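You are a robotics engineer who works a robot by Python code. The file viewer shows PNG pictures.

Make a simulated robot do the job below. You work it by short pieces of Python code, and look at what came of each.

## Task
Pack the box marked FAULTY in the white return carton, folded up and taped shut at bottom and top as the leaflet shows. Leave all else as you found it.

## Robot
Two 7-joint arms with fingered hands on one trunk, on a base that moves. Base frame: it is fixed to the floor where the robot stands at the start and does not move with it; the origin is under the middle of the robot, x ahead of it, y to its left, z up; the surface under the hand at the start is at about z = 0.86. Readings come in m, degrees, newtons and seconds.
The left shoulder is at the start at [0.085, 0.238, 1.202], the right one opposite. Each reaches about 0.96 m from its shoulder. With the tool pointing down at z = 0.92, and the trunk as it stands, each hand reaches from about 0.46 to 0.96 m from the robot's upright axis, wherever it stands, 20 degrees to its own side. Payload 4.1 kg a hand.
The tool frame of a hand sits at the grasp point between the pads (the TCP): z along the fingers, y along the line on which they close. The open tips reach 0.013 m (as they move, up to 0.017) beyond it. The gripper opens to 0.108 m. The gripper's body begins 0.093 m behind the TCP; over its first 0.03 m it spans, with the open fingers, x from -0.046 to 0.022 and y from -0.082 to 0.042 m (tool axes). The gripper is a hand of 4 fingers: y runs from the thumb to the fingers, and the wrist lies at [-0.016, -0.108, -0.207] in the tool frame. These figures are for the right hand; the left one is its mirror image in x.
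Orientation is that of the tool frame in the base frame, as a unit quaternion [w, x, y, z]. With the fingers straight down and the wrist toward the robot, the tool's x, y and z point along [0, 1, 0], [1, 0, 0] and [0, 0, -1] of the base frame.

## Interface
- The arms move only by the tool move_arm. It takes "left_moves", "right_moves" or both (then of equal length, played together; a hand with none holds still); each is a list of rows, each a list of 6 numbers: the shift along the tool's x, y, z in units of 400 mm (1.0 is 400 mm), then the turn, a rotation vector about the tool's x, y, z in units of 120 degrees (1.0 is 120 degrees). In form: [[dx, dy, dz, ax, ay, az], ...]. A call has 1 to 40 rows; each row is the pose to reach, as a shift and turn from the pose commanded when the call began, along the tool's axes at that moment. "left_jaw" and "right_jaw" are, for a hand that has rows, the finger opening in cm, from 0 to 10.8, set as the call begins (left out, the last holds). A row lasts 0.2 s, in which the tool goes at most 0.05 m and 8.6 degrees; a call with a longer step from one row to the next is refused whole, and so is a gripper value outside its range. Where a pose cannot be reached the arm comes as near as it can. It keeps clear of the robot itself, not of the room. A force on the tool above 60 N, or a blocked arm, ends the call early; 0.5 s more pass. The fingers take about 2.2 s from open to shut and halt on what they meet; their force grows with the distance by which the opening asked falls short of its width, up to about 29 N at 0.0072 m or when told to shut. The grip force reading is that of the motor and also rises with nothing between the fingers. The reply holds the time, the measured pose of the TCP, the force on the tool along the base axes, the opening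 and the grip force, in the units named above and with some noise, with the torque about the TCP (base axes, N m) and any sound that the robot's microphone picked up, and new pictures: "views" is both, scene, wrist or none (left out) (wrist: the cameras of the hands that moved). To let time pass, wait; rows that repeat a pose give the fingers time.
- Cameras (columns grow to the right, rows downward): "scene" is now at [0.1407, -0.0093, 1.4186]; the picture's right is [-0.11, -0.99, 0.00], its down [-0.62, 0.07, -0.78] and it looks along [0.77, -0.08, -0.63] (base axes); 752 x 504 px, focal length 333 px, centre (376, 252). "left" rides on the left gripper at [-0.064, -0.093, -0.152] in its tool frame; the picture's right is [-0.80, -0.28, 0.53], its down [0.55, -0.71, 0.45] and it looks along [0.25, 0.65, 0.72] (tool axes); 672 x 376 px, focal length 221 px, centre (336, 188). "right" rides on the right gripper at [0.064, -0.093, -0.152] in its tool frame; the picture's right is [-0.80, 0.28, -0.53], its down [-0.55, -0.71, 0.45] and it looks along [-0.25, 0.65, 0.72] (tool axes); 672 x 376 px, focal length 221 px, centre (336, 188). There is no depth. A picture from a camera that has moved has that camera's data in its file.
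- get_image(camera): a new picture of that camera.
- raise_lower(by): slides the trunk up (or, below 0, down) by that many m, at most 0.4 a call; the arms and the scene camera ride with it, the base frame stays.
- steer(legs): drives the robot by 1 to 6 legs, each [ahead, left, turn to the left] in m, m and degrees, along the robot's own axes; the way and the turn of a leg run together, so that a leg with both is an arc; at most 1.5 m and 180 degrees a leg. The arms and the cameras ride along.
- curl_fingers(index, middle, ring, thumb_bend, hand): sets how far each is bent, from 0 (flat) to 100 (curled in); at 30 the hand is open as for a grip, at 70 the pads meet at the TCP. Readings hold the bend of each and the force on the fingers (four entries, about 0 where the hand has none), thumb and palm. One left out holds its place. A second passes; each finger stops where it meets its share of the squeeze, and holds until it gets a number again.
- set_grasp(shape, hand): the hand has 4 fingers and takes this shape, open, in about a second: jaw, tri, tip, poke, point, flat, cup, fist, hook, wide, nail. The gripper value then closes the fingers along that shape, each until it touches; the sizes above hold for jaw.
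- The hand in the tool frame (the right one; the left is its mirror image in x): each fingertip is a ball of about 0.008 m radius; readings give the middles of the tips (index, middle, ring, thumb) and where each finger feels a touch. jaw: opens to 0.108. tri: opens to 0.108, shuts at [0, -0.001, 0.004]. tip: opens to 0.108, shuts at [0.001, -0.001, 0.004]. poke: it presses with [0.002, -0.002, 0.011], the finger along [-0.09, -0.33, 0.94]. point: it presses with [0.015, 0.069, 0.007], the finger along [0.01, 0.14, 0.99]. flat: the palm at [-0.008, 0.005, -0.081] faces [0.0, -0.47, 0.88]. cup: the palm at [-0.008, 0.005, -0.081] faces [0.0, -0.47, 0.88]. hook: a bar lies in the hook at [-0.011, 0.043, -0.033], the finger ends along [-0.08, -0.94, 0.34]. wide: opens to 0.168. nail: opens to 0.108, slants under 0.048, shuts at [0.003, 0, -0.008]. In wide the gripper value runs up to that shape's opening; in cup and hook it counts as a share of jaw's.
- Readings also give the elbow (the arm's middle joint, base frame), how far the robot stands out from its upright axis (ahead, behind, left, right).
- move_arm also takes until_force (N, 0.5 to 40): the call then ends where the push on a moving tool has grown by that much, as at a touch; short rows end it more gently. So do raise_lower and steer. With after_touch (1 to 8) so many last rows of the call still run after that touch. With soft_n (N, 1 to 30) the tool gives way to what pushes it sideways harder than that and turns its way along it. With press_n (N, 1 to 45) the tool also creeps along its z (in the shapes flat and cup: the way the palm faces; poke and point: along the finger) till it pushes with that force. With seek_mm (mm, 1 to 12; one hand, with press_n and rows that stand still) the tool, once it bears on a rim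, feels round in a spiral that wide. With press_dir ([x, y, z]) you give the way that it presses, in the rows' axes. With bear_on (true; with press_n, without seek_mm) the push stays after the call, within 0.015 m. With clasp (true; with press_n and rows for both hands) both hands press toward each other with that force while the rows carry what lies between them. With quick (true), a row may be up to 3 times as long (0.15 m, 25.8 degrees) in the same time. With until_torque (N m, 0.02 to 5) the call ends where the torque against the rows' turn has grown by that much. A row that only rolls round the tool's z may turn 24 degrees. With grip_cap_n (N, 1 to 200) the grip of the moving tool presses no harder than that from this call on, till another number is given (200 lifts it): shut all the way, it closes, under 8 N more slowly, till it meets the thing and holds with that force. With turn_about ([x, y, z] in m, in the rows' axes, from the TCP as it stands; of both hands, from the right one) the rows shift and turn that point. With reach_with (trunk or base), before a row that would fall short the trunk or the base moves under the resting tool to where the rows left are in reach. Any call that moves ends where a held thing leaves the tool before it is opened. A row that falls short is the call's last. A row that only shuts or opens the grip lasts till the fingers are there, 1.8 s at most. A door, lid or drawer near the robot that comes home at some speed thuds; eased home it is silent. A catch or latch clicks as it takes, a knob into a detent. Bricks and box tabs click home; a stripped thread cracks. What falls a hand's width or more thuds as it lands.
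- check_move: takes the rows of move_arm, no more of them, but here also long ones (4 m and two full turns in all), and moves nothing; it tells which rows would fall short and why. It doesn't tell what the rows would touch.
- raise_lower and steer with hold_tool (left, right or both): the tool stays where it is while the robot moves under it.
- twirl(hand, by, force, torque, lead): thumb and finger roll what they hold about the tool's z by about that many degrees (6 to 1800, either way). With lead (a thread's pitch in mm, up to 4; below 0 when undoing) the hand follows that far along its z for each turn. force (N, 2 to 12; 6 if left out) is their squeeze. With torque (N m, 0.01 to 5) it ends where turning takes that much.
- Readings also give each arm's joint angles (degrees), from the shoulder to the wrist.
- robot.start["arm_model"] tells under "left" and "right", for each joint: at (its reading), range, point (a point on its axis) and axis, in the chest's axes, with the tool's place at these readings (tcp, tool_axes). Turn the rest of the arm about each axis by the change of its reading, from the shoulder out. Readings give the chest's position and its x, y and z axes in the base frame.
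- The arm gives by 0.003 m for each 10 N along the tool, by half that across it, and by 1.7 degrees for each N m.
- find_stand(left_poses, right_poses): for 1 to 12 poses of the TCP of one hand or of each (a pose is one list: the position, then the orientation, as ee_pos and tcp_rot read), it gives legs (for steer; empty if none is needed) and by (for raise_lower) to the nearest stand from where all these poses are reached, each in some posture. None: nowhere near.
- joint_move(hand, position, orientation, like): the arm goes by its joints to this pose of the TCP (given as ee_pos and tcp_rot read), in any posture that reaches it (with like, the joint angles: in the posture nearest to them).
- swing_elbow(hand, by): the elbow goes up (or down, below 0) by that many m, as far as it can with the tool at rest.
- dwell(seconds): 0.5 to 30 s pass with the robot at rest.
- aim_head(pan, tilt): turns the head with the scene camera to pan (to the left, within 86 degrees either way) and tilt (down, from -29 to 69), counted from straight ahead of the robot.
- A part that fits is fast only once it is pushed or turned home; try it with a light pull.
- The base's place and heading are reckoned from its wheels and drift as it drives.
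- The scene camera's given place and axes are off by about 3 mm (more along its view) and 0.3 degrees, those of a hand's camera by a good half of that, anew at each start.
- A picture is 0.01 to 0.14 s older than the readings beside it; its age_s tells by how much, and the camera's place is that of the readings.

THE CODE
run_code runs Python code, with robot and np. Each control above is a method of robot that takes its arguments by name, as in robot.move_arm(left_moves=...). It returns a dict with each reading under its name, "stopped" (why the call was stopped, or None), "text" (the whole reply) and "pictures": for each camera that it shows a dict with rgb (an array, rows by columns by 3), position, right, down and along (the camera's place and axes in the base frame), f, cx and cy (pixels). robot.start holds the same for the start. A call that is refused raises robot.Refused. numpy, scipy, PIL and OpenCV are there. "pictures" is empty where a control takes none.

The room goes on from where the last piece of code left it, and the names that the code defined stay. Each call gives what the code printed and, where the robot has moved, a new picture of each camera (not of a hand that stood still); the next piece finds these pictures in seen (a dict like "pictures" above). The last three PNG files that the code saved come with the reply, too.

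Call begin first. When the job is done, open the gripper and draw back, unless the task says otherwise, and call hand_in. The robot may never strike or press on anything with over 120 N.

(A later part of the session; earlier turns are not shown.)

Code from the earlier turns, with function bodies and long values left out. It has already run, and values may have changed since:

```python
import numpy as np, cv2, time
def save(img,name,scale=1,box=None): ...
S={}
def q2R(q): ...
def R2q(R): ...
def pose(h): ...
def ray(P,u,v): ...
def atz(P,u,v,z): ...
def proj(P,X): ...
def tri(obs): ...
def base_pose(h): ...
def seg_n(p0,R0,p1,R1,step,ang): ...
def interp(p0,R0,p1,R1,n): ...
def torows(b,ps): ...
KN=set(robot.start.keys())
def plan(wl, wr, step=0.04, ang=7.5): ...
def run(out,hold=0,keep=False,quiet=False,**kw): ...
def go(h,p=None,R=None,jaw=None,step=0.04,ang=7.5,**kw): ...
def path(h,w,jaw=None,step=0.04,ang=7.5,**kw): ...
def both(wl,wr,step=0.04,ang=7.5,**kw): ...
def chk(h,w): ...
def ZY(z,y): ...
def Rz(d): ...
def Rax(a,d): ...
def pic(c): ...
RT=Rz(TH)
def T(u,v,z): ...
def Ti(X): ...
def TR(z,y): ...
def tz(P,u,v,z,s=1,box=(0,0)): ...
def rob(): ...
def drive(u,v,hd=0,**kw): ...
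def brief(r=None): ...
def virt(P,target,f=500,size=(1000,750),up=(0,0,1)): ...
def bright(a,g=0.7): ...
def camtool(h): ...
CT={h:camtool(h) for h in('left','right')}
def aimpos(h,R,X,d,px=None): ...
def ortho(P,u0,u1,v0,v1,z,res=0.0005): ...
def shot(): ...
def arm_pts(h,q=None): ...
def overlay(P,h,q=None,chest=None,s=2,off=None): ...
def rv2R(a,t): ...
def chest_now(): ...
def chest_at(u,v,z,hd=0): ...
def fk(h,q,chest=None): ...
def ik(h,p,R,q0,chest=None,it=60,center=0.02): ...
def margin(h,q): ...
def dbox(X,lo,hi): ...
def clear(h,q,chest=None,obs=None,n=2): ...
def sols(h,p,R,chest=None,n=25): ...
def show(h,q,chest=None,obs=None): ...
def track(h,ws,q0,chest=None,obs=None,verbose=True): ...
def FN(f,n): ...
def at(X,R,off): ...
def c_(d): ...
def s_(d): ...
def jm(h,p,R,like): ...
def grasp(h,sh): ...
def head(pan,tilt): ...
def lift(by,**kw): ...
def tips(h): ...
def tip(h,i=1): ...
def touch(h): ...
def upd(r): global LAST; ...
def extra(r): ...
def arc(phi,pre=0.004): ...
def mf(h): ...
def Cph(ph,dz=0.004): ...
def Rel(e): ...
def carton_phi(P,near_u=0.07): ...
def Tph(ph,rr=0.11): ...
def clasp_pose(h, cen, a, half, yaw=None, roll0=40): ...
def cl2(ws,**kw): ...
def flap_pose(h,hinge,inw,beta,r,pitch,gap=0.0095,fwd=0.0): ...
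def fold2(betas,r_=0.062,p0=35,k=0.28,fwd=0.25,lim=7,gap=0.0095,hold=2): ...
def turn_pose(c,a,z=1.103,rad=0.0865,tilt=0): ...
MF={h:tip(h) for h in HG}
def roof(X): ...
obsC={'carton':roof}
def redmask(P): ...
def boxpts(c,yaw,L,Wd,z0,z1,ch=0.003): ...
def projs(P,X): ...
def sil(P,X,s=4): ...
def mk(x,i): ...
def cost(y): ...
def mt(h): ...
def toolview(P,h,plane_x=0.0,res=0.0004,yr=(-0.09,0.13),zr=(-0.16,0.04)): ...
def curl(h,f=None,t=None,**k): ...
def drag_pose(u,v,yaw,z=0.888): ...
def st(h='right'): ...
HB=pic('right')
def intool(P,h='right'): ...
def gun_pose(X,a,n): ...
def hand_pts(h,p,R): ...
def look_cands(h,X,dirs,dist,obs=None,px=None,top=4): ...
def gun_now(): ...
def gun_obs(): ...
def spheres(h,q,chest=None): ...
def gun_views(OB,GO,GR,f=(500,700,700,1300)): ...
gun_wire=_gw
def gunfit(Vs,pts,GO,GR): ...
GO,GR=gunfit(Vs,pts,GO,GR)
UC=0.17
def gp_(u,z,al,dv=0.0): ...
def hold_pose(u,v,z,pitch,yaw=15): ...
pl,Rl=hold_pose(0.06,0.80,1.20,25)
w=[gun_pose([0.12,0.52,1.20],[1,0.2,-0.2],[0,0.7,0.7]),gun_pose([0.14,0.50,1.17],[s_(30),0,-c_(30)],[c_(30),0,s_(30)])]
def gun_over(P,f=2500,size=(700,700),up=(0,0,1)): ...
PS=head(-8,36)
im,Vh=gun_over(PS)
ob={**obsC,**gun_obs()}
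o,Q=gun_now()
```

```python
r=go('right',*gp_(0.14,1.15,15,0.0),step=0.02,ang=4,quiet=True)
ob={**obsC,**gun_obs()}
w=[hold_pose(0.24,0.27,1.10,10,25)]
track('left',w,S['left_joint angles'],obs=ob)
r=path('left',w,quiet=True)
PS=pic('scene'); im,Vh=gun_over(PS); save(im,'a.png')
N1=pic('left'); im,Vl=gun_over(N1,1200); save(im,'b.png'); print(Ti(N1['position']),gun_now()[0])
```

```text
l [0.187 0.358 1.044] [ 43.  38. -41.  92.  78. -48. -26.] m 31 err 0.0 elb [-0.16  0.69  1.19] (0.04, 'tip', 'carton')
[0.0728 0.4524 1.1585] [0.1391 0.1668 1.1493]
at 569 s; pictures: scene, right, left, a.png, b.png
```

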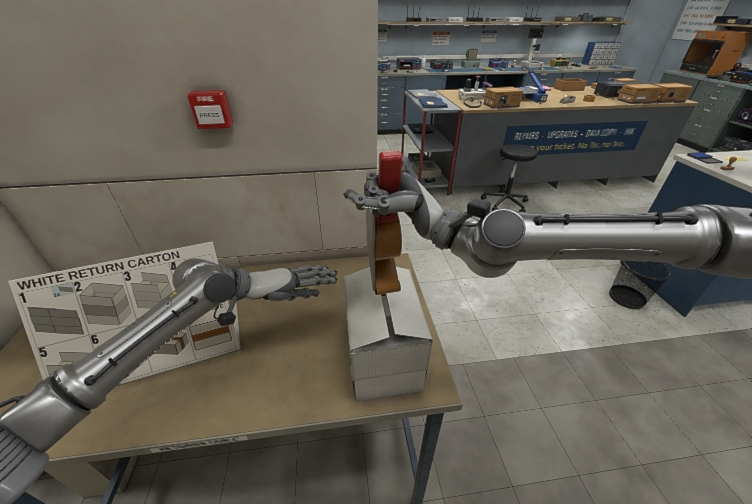

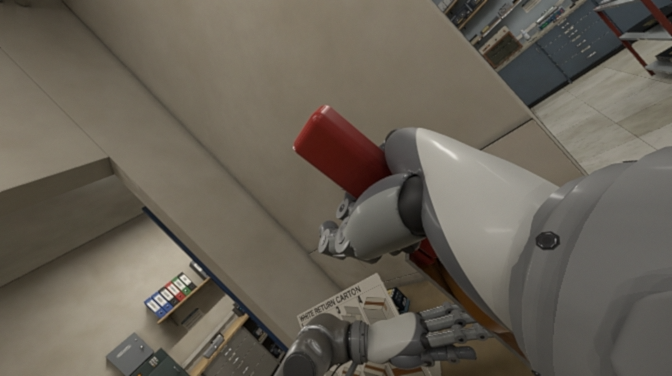

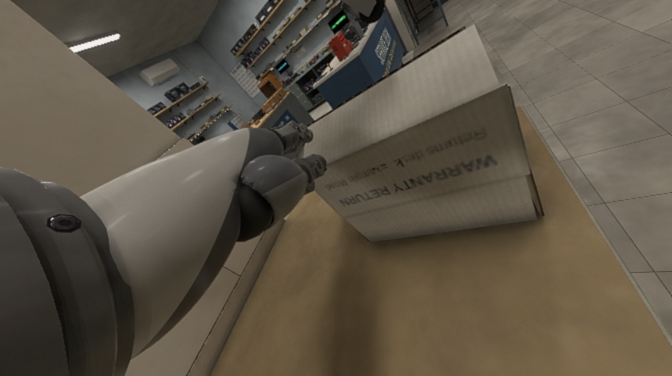

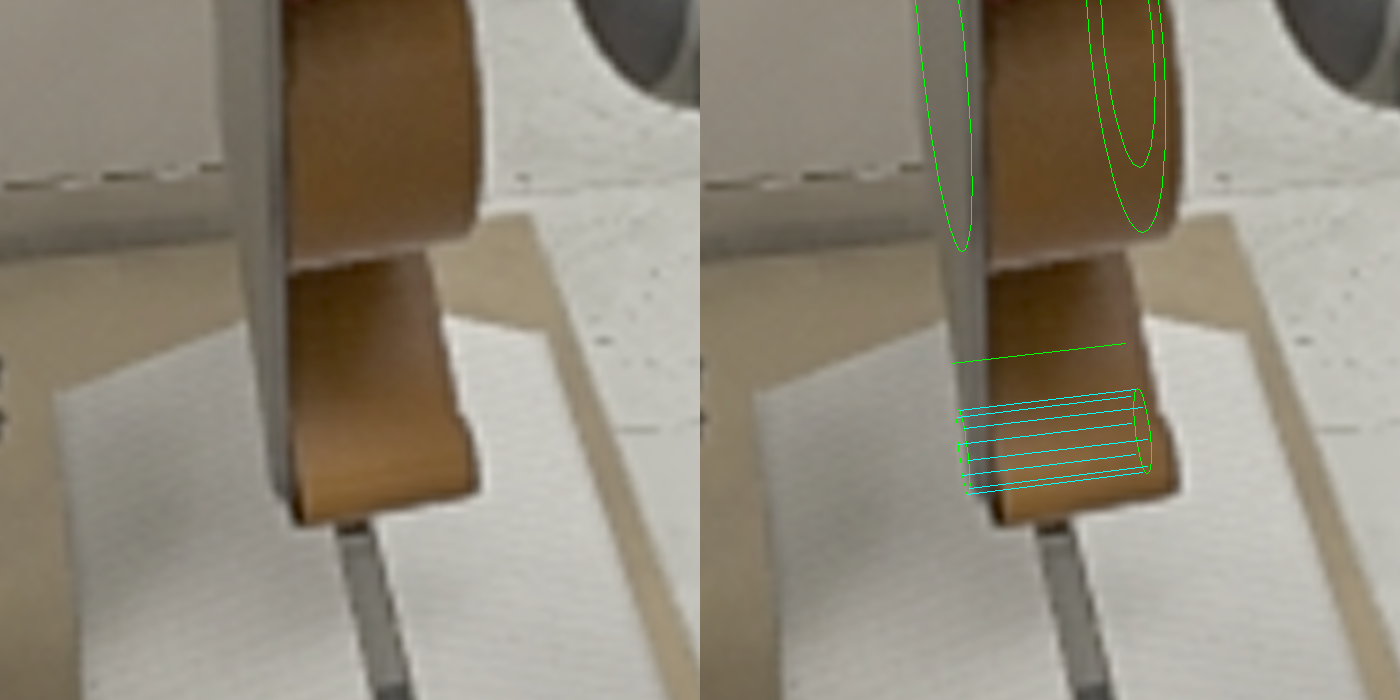

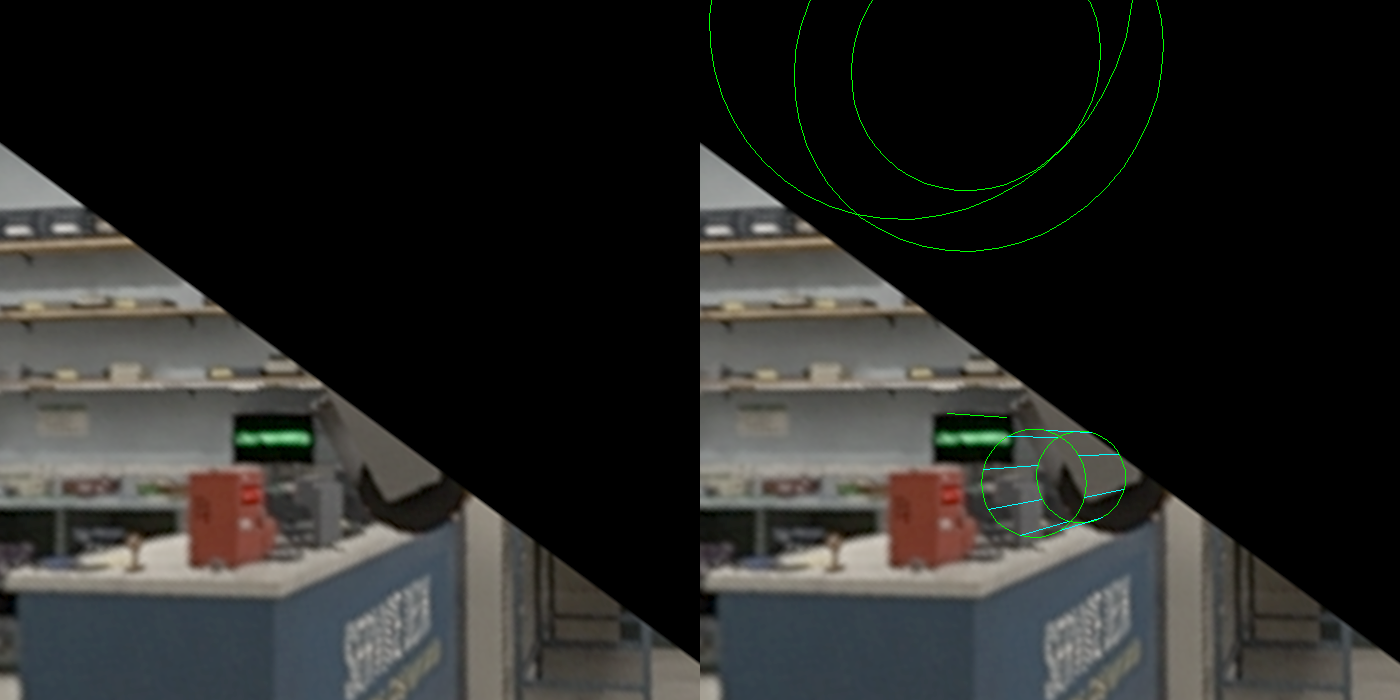

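```python
HC=pic('right')
def wr_over(P):
    p,R=pose('right'); c,M=CT['right']; Pt=dict(P); Pt['position']=c; Pt['right'],Pt['down'],Pt['along']=M.T
    im=cv2.resize(bright(P['rgb'],0.6),None,fx=3,fy=3,interpolation=cv2.INTER_CUBIC)
    for l in gun_wire(GO,GR): cv2.polylines(im,[((projs(Pt,l)+0.5)*3).round().astype(np.int32)],False,(0,255,0),1)
    return im[270:,840:1680]
save(np.hstack([wr_over(HB),wr_over(HC)]),'a.png'); st(); print(S['right_fingertips'])
```

```text
[95.0, 99.0, 97.0, 75.0] [40.9, 28.8, 28.8, 0.0, 0.1, 16.2] F [ 0.63  0.05 -3.  ] T [ 0.265  0.245 -0.02 ] [[0.0104, 0.021, -0.061], [-0.0117, -0.0043, -0.0487], [-0.0311, 0.0165, -0.0477], None]
[[0.0063, -0.0107, -0.0531], [-0.0098, -0.0111, -0.0614], [-0.0269, -0.014, -0.0623], [0.0033, -0.0024, -0.0009]]
at 569 s; pictures: a.png
```

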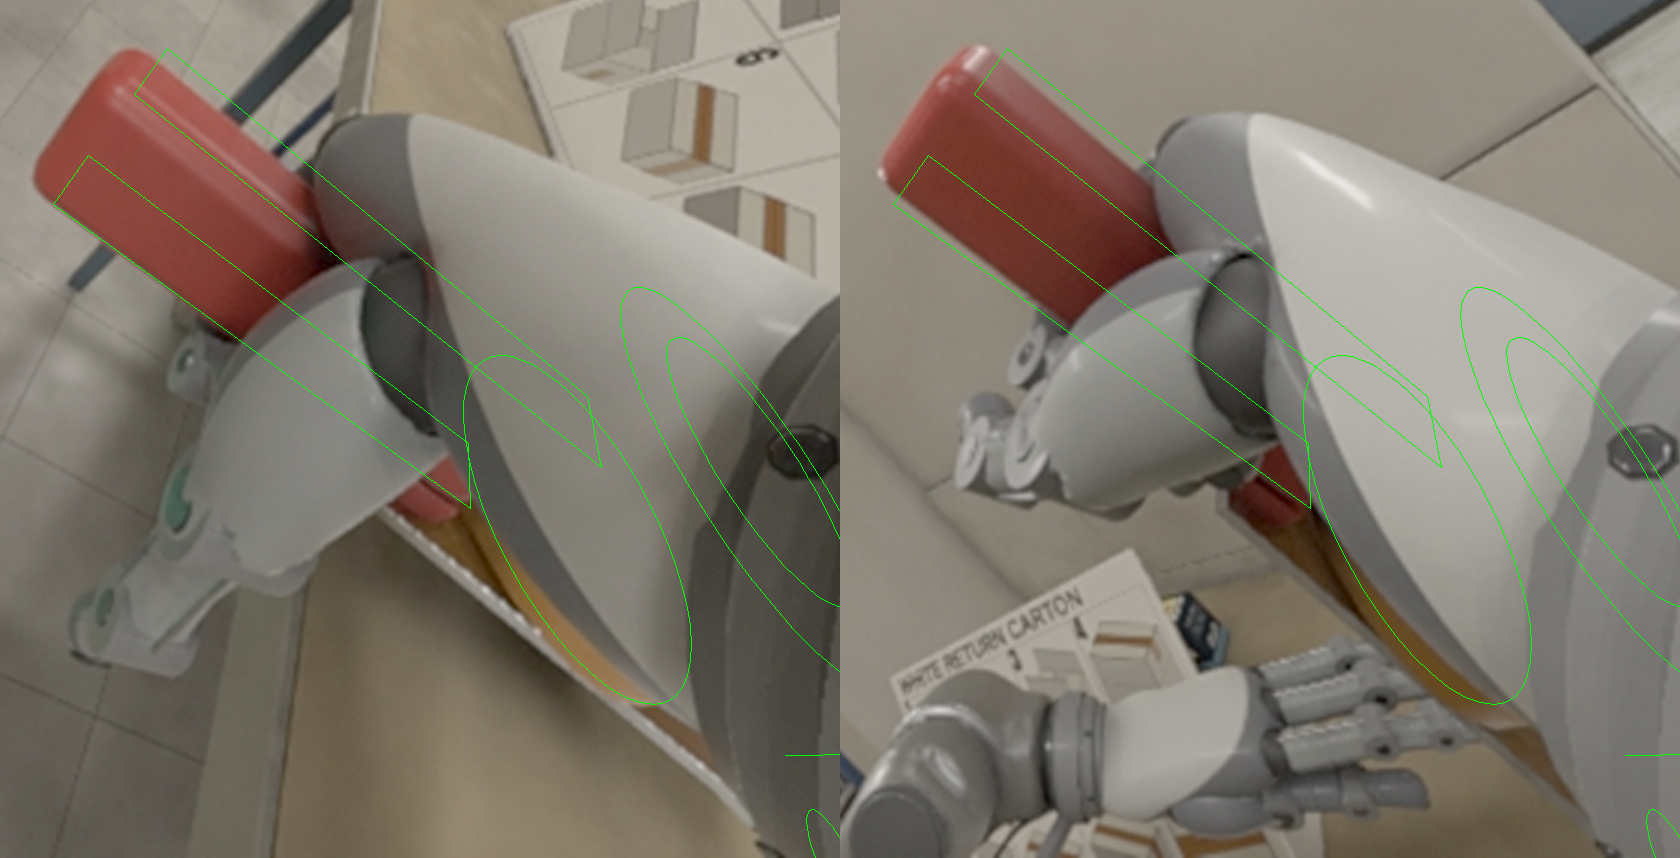

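```python
def carton_wire(uc,vc,yaw,zs=(0.859,0.945,1.047),L=0.247,Wd=0.175):
    Q=Rz(yaw); out=[]
    cs=[np.array([uc,vc,0])+Q@np.array([i*L/2,j*Wd/2,0]) for i,j in[(-1,-1),(1,-1),(1,1),(-1,1),(-1,-1)]]
    for z in zs: out.append(np.array([T(c[0],c[1],z) for c in cs]))
    for c in cs[:4]: out.append(np.array([T(c[0],c[1],zs[0]),T(c[0],c[1],zs[-1])]))
    return out
def over(P,X,f,size=(900,700),wires=(),gun=True,up=(0,0,1)):
    V=virt(P,T(*X),f,size,up); im=bright(V['rgb'])
    p,R=pose('right')
    if gun:
        for l in gun_wire(GO,GR): cv2.polylines(im,[(projs(V,p+l@R.T)+0.5).round().astype(np.int32)],False,(0,255,0),1)
    for l in wires: cv2.polylines(im,[(projs(V,l)+0.5).round().astype(np.int32)],False,(0,0,255),1)
    return im,V
p,R=pose('left'); cam=np.array(N1['position'])
Qr=Rax(RT@[1,0,0],-25)
pn,Rn=cam+Qr@(p-cam)+RT@[0.05,0.06,0.0],Qr@R
track('left',[(pn,Rn)],S['left_joint angles'],obs=ob)
r=go('left',pn,Rn,quiet=True); N1=pic('left'); print(Ti(N1['position']))
CW=carton_wire(0.1725,0.158,-1.3)
im,Vl=over(N1,(0.15,0.17,1.11),800,(900,900),CW); save(im,'b.png')
PS=pic('scene'); im,Vh=over(PS,(0.15,0.17,1.08),1300,(700,900),CW); save(im,'a.png')
```

```text
l [0.238 0.376 1.095] [ 43.  31. -21.  72. 107. -54. -53.] m 54 err 0.0 elb [-0.15  0.66  1.18] (0.065, 'tip', 'carton')
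[0.1227 0.512  1.1587]
at 570 s; pictures: scene, left, b.png, a.png
```

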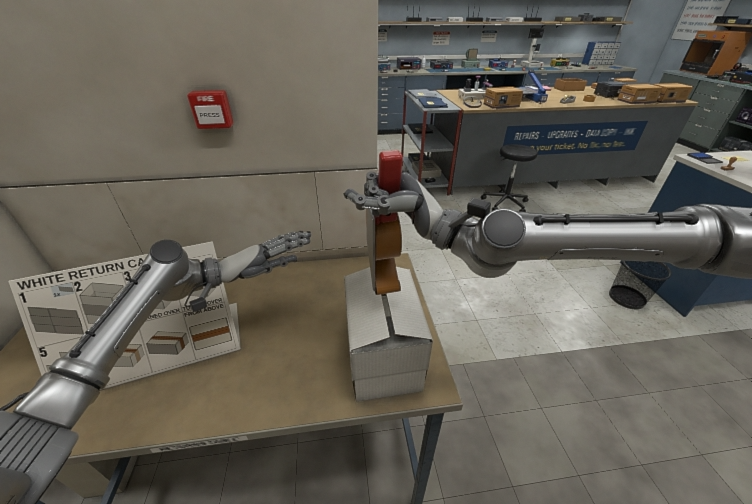

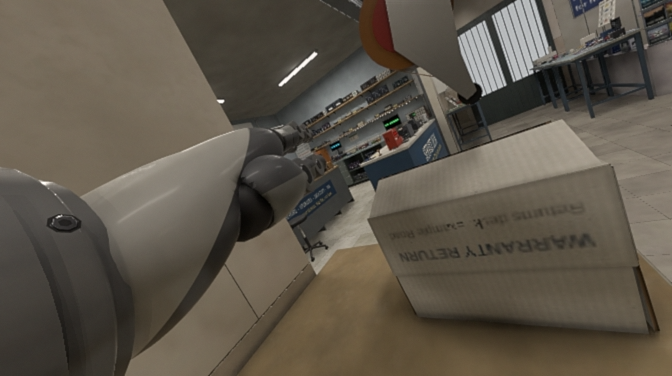

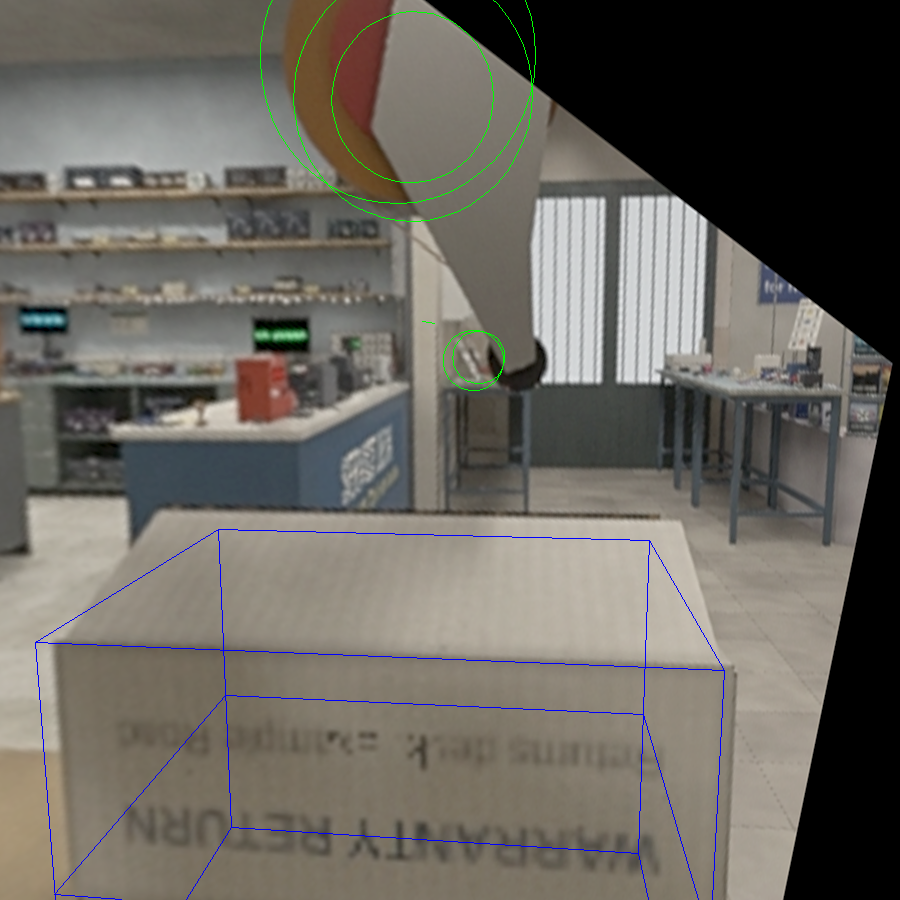

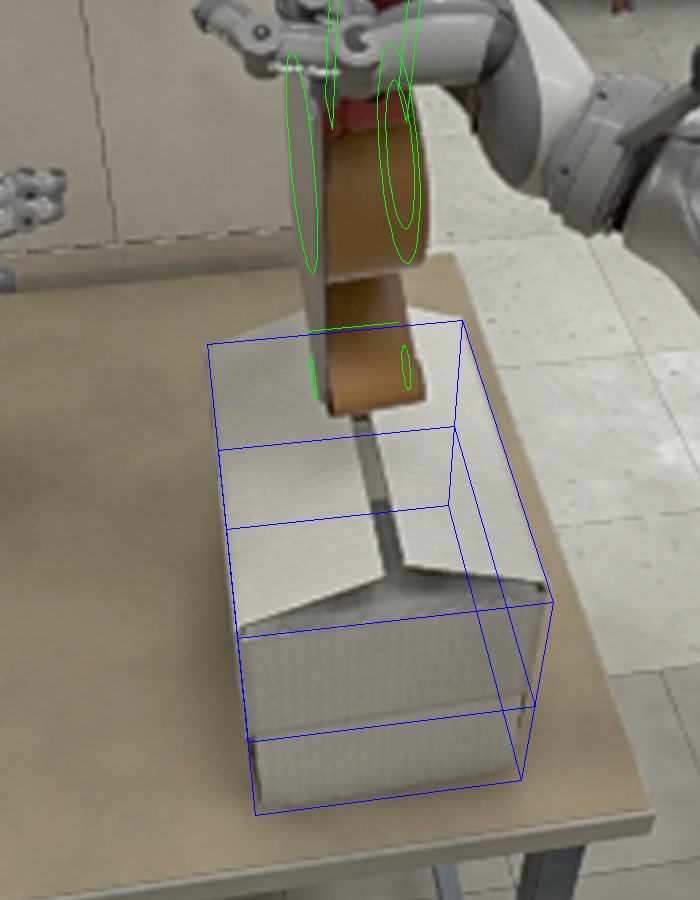

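```python
a_,n_,o_=GR.T
GO=GO-0.013*n_+0.005*o_
a2=a_-0.055*n_+0.023*o_; a2/=np.linalg.norm(a2); o2=o_+0.058*n_; o2-=a2*(a2@o2); o2/=np.linalg.norm(o2); GR=np.column_stack([a2,np.cross(o2,a2),o2])
im,Vl=over(N1,(0.15,0.17,1.15),800,(600,600),()); im2,Vh=gun_over(PS,2200,(500,600)); save(np.hstack([im,im2]),'a.png')
SEAM=0.158; GYAW=-1.3
r=go('right',*gp_(0.33,1.14,-5),step=0.02,ang=4,quiet=True)
MF['left']=tip('left'); print(S['left_fingertips'])
for pitch in(16,19,22):
    p,R=hold_pose(0.125,0.132,1.056,pitch,15); print(pitch,np.array([Ti(p+R@np.array(t)) for t in S['left_fingertips']]).round(4).tolist())
```

```text
[[-0.0125, 0.1036, -0.0256], [0.0102, 0.1158, -0.0208], [0.0346, 0.105, -0.0259], [-0.0139, 0.0542, -0.03]]
16 [[0.0997, 0.1386, 1.0581], [0.125, 0.132, 1.056], [0.1456, 0.1495, 1.0587], [0.0856, 0.1858, 1.0521]]
19 [[0.0998, 0.1385, 1.0588], [0.125, 0.132, 1.056], [0.1456, 0.1494, 1.0593], [0.0856, 0.1859, 1.0553]]
22 [[0.0998, 0.1383, 1.0595], [0.125, 0.132, 1.056], [0.1456, 0.1492, 1.0599], [0.0856, 0.1859, 1.0586]]
at 574 s; pictures: scene, right, a.png
```

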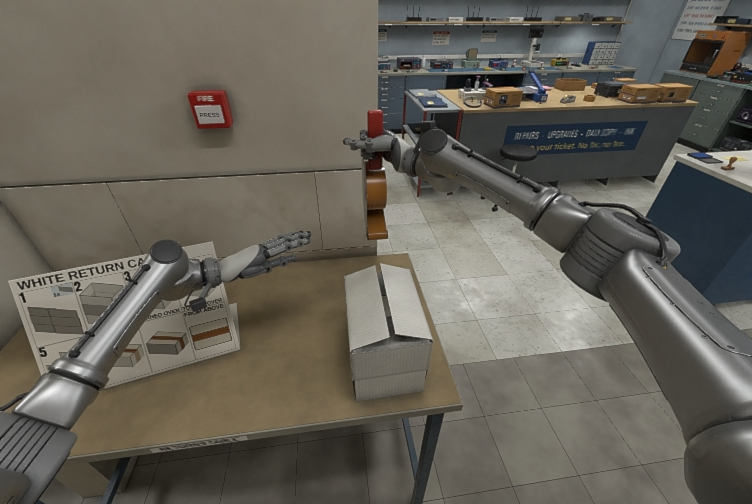

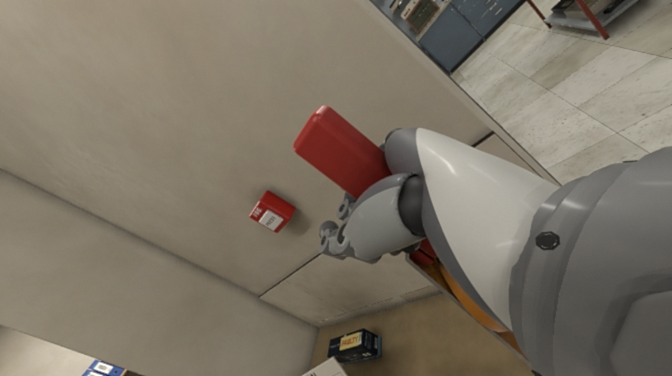

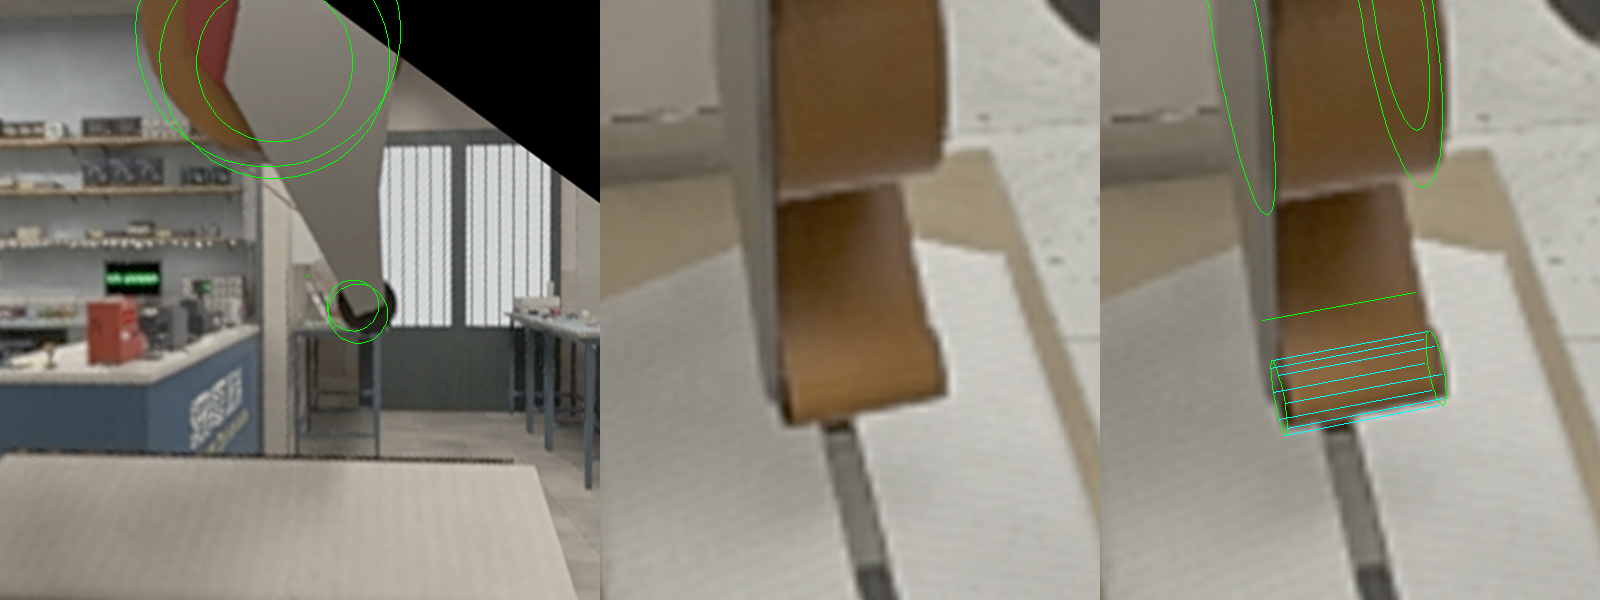

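```python
GO=GO-0.003*GR[:,0]
HU,HV=0.128,0.132
r=path('left',[hold_pose(0.16,0.25,1.135,15,20),hold_pose(HU,HV,1.115,19.5,15)],step=0.025,quiet=True)
r=go('left',*hold_pose(HU,HV,1.062,19.5,15),step=0.008,hold=2,keep=True,quiet=True); print(mf('left'),S['left_finger forces'])
for z in np.arange(1.057,1.039,-0.003):
    r=go('left',*hold_pose(HU,HV,z,19.5,15),step=0.003,hold=3,keep=True,quiet=True); print(round(z,4),mf('left'),S['left_finger forces'],touch('left'))
    if mf('left')[2]>13: break
HZ=z
PS=head(-8,42); save(ortho(PS,0.0,0.36,0.0,0.4,1.048),'a.png'); N1=pic('left'); save(bright(N1['rgb']),'b.png',2)
```

```text
[-0.39  0.34  4.12] [0.0, 1.3, 0.6, 0.0, 2.2, 0.0]
1.057 [ 0.65 -0.05  4.99] [0.1, 2.3, 0.0, 0.0, 3.0, 0.0] [None, [0.129, 0.134, 1.053], None, [0.085, 0.181, 1.049]]
1.054 [-0.42  0.77  6.78] [0.0, 2.6, 0.0, 0.0, 4.1, 0.0] [None, [0.131, 0.133, 1.052], None, [0.086, 0.18, 1.048]]
1.051 [-0.79  0.86  9.11] [0.1, 2.7, 0.0, 0.0, 6.5, 0.1] [None, [0.13, 0.133, 1.052], None, [0.086, 0.179, 1.049]]
1.048 [ 0.56  0.96 11.72] [0.0, 2.6, 0.0, 0.1, 8.5, 0.0] [None, [0.131, 0.133, 1.05], None, [0.087, 0.178, 1.048]]
1.045 [ 0.92  1.1  12.48] [0.0, 3.6, 0.0, 0.0, 7.2, 0.1] [None, [0.128, 0.132, 1.048], None, [0.084, 0.177, 1.048]]
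1.042 [ 0.87  0.04 12.02] [0.3, 6.6, 0.1, 0.0, 5.6, 0.1] [[0.104, 0.138, 1.049], [0.13, 0.132, 1.047], None, [0.084, 0.176, 1.047]]
1.039 [ 0.01  0.12 15.71] [0.4, 7.3, 0.0, 0.0, 9.0, 0.1] [[0.104, 0.139, 1.049], [0.131, 0.133, 1.048], None, [0.085, 0.176, 1.048]]
at 590 s; pictures: scene, left, a.png, b.png
```

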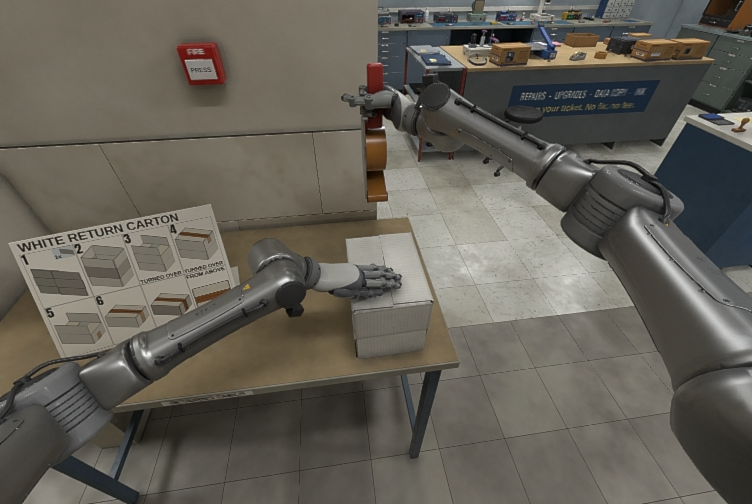

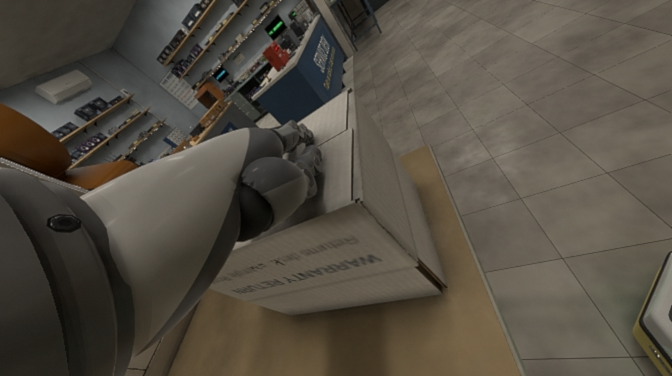

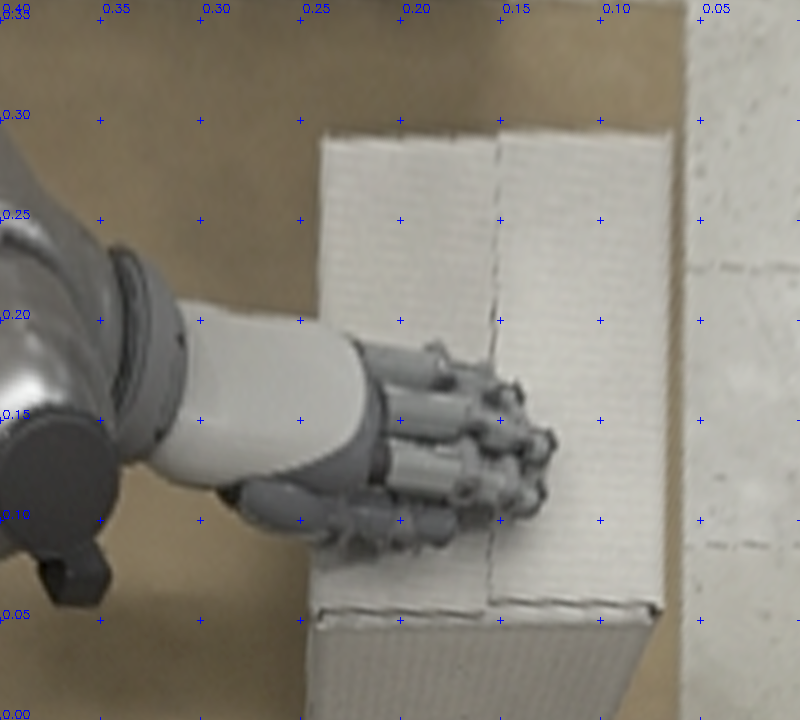

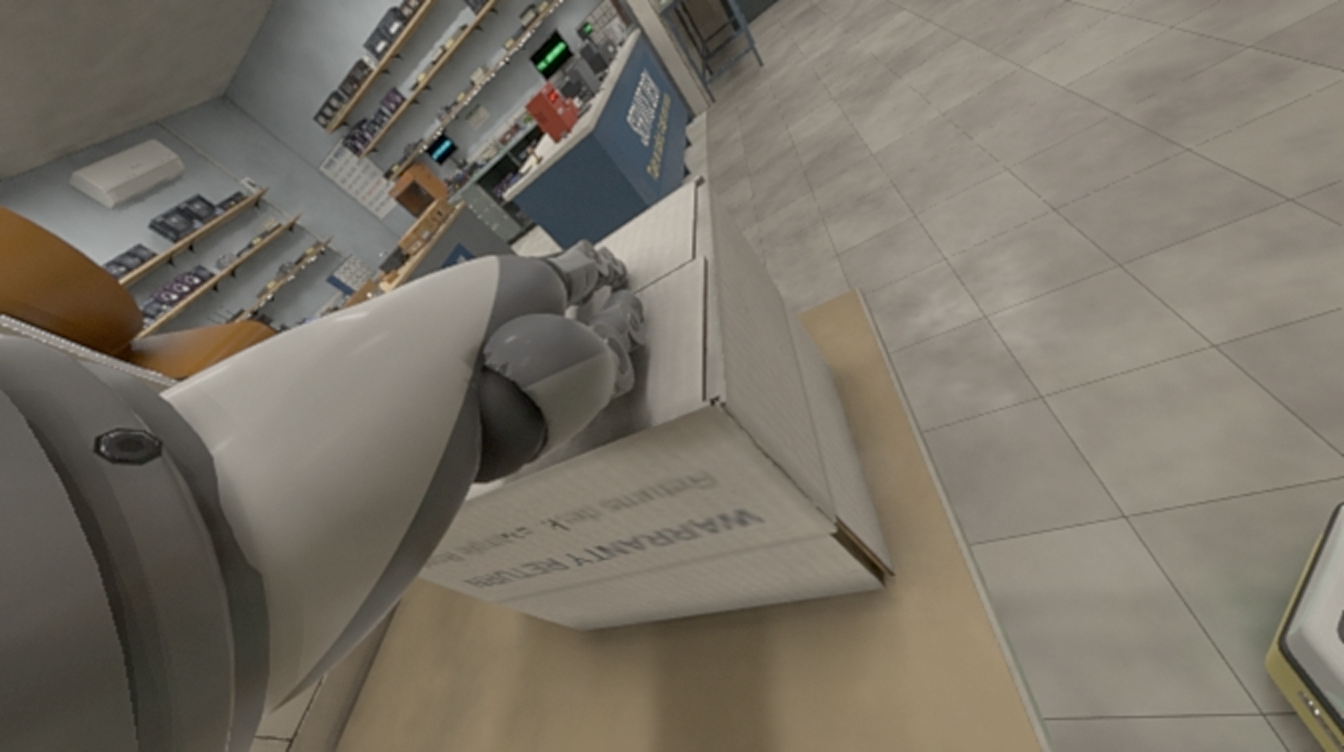

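```python
def gq(u,z,al,v=None,yaw=None):
    v=SEAM+np.tan(np.radians(GYAW))*(u-UC) if v is None else v; Q=Rz(GYAW if yaw is None else yaw)
    return gun_pose([u,v,z],Q@[s_(al),0,-c_(al)],Q@[c_(al),0,s_(al)])
SEAM=0.153; GYAW=-1.1; ZTOP=1.048
r=path('right',[gq(0.335,1.10,-8,yaw=0.5),gq(0.33,ZTOP-0.04,-8,yaw=0.5)],step=0.015,hold=2,keep=True,quiet=True)
r=upd(robot.dwell(seconds=1.5)); F0=mf('right'); T0=mt('right'); print(F0,T0,gun_now()[0])
def gstep(u,z,al,v=None,yaw=None,step=0.003,hold=3,ang=2,pr=True):
    r=go('right',*gq(u,z,al,v,yaw),step=step,ang=ang,hold=hold,keep=True,quiet=True); F=mf('right')-F0
    snd=[(k,r[k]) for k in r if k not in KN and not any(s in k for s in('touch','mean','joints allow'))]
    if pr: print('u %.4f z %.4f al %.0f'%(u,z,al),'F',F.round(1),'T',(mt('right')-T0).round(2),'L',mf('left').round(1),'at',gun_now()[0].round(4),r['stopped'] or '',snd or '')
    return F,r
u=0.32
while u>0.285:
    F,r=gstep(u,ZTOP-0.04,-8,yaw=0.5)
    if F[0]>3.5 or r['stopped']: break
    u-=0.003
PS=pic('scene'); save(PS,'a.png',4,(290,150,490,370))
```

```text
[-0.06 -0.1  -3.96] [0.264 0.07  0.01 ] [0.3289 0.1506 1.0081]
u 0.3200 z 1.0080 al -8 F [ 0.5 -0.2  0. ] T [-0.01 -0.04 -0.02] L [-0.2 -0.3 16.6] at [0.3192 0.1504 1.0082]  
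u 0.3170 z 1.0080 al -8 F [ 0.   0.2 -0.2] T [ 0.   -0.03  0.  ] L [-0.5 -0.1 16.6] at [0.3151 0.1497 1.0088]  
u 0.3140 z 1.0080 al -8 F [-0.   0.1 -0.2] T [ 0.   -0.01 -0.03] L [ 0.2 -0.3 16.9] at [0.3134 0.1493 1.009 ]  
u 0.3110 z 1.0080 al -8 F [-0.1  0.2 -0.5] T [ 0.01 -0.06  0.03] L [-0.  -0.2 17. ] at [0.3089 0.1507 1.0076]  
u 0.3080 z 1.0080 al -8 F [ 0.7  0.3 -0.2] T [-0.02 -0.14  0.01] L [ 0.1 -0.3 17. ] at [0.3072 0.1496 1.0081]  
u 0.3050 z 1.0080 al -8 F [ 1.3  0.  -0.1] T [-0.03 -0.31  0.05] L [-0.4  0.1 16.8] at [0.3066 0.1497 1.0083]  
u 0.3020 z 1.0080 al -8 F [ 2.   0.2 -0.2] T [-0.01 -0.46  0.06] L [-0.3 -0.  17.2] at [0.3044 0.1506 1.0081]  
u 0.2990 z 1.0080 al -8 F [ 2.7  0.  -0.3] T [ 0.02 -0.59  0.17] L [-0.3  0.2 16.9] at [0.301  0.1515 1.0086]  
u 0.2960 z 1.0080 al -8 F [ 3.4 -0.1  0.2] T [ 0.01 -0.77  0.17] L [-0.8  0.  16.8] at [0.2992 0.152  1.0093]  
u 0.2930 z 1.0080 al -8 F [4.2 0.3 0.1] T [ 0.   -0.89  0.18] L [-0.5  0.1 16.9] at [0.2975 0.1521 1.0096]  [('heard', 'rip')]
at 607 s; pictures: scene, right, a.png
```

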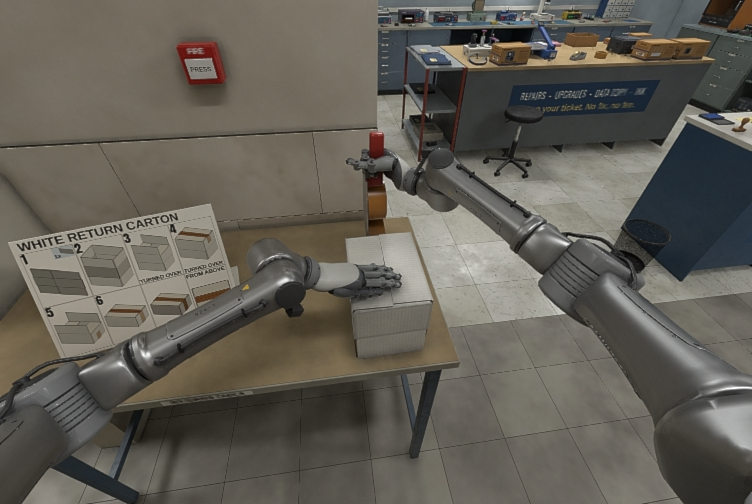

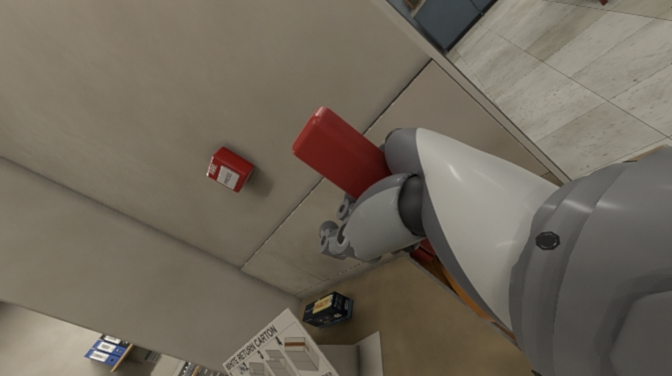

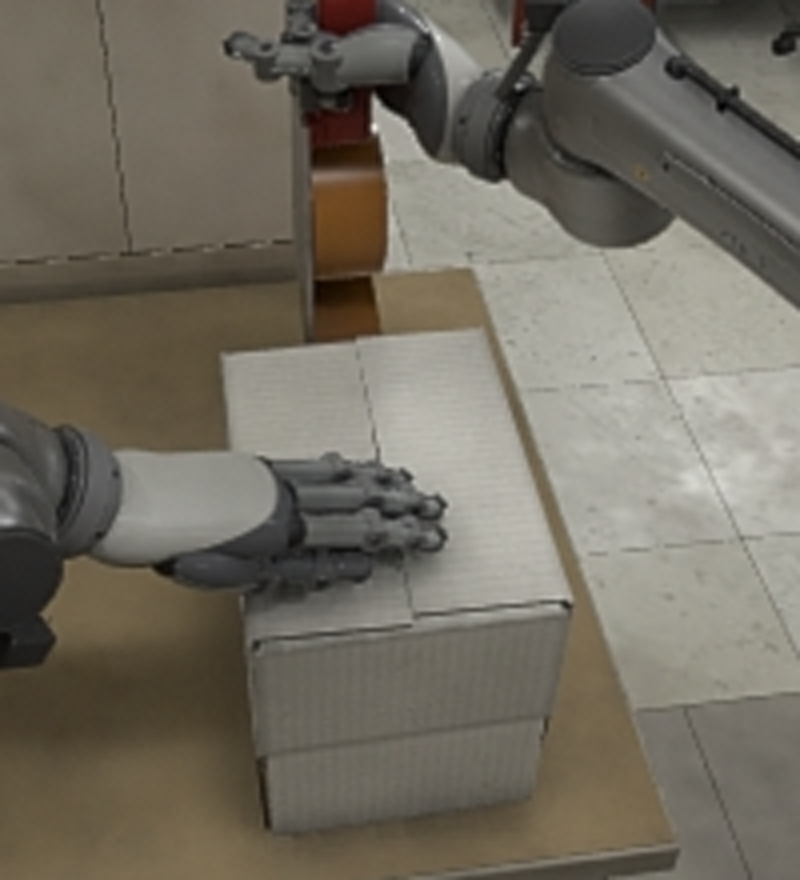

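```python
SEAM=0.1515
F,r=gstep(0.289,ZTOP-0.04,-8,yaw=0.5)
for z in np.arange(ZTOP-0.034,ZTOP-0.003,0.007):
    F,r=gstep(0.289,z,-8,yaw=0.5)
    if r['stopped'] or np.linalg.norm(F)>15: break
PS=pic('scene'); save(PS,'a.png',4,(290,150,490,370))
```

```text
u 0.2890 z 1.0080 al -8 F [4.9 0.4 0.1] T [ 0.07 -1.04  0.2 ] L [-0.9  0.  17. ] at [0.2947 0.1514 1.009 ]  
u 0.2890 z 1.0140 al -8 F [ 4.9  0.6 -0.3] T [ 0.02 -1.07  0.24] L [-0.8  0.1 16.7] at [0.2937 0.1496 1.0145]  [('heard', 'rip')]
u 0.2890 z 1.0210 al -8 F [ 4.5  0.1 -0.4] T [ 0.05 -1.06  0.25] L [-0.9  0.3 16.2] at [0.2929 0.1511 1.0224]  
u 0.2890 z 1.0280 al -8 F [4.5 0.2 0.1] T [-0.03 -1.02  0.25] L [-0.6  0.2 16.6] at [0.2941 0.1502 1.0285]  
u 0.2890 z 1.0350 al -8 F [ 4.4  0.2 -0. ] T [-0.04 -1.    0.25] L [-0.9  0.4 16.8] at [0.2941 0.1501 1.036 ]  [('heard', 'rip')]
u 0.2890 z 1.0420 al -8 F [ 4.4  0.2 -0. ] T [-0.01 -1.02  0.24] L [-0.6  0.5 16.4] at [0.2941 0.1491 1.0421]
at 618 s; pictures: scene, right, a.png
```

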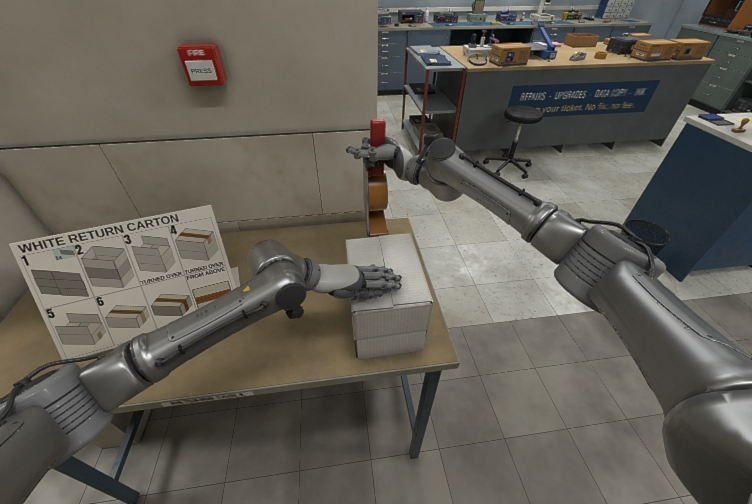

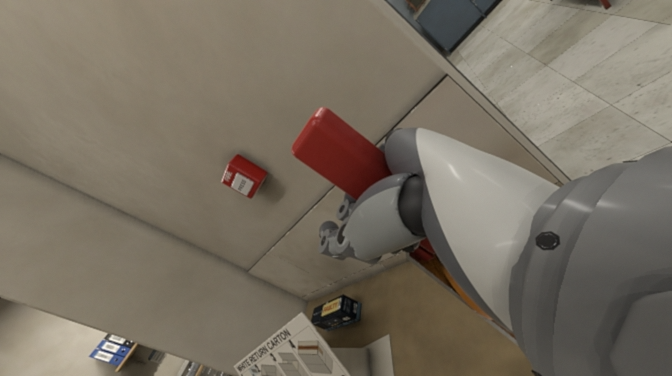

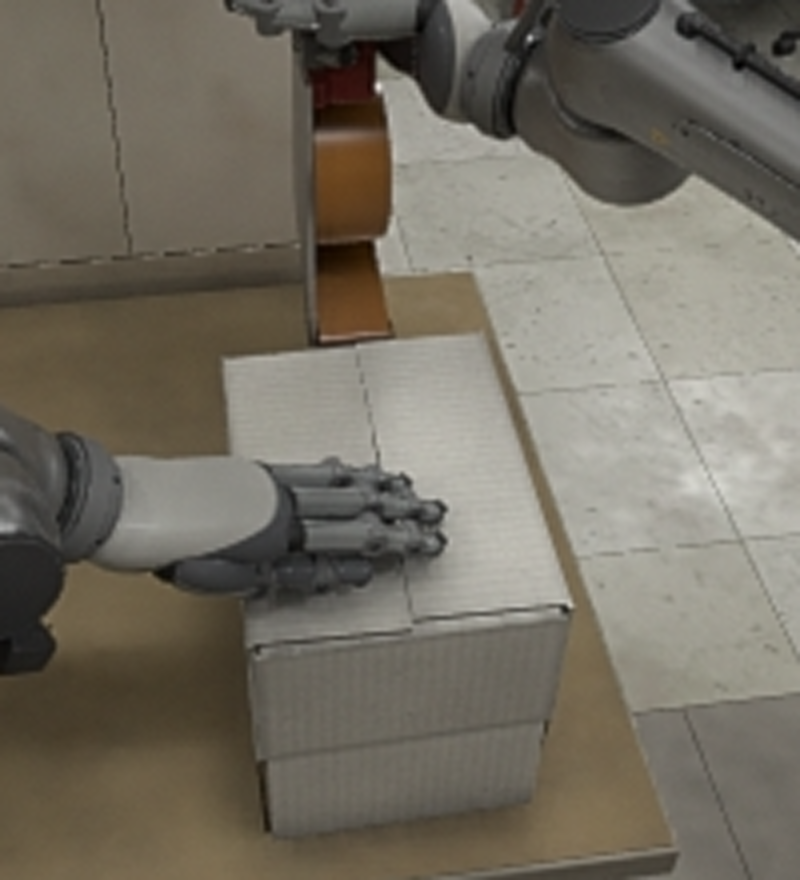

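```python
for z in np.arange(1.046,1.066,0.002):
    F,r=gstep(0.288,z,-8,yaw=0)
    if r['stopped'] or np.linalg.norm(F)>15 or F[0]<1.5: break
zc=z
PS=pic('scene'); save(PS,'a.png',6,(330,180,440,280))
```

```text
u 0.2880 z 1.0460 al -8 F [ 4.8  0.5 -0.6] T [ 0.03 -1.01  0.19] L [-0.7 -0.  16.8] at [0.2934 0.15   1.047 ]  
u 0.2880 z 1.0480 al -8 F [ 4.6  0.1 -0.3] T [-0.08 -1.01  0.25] L [-0.7 -0.  16.6] at [0.2938 0.1508 1.0491]  
u 0.2880 z 1.0500 al -8 F [4.1 0.3 0.5] T [-0.06 -0.91  0.29] L [-0.5  0.4 16.2] at [0.2954 0.1502 1.0529]  
u 0.2880 z 1.0520 al -8 F [3.7 0.1 1.6] T [-0.09 -0.85  0.29] L [-0.2 -0.2 16.6] at [0.2929 0.1492 1.0559]  [('heard', 'rip')]
u 0.2880 z 1.0540 al -8 F [3.8 0.2 3. ] T [-0.18 -0.76  0.3 ] L [-0.1 -0.2 16. ] at [0.2916 0.1487 1.0569]  
u 0.2880 z 1.0560 al -8 F [3.  0.  0.7] T [-0.09 -0.68  0.22] L [-0.4 -0.  16.6] at [0.2909 0.1496 1.0573]  
u 0.2880 z 1.0580 al -8 F [2.9 0.2 1.4] T [-0.11 -0.57  0.13] L [-0.1 -0.1 16.9] at [0.291  0.1507 1.0601]  
u 0.2880 z 1.0600 al -8 F [2.7 0.5 3.6] T [-0.17 -0.4   0.19] L [ 0.4 -0.4 16.4] at [0.2898 0.1486 1.0618]  
u 0.2880 z 1.0620 al -8 F [ 0.4 -0.2  0.1] T [-0.06 -0.05 -0.01] L [-0.3  0.3 15.8] at [0.2872 0.1481 1.0632]
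at 627 s; pictures: scene, right, a.png
```

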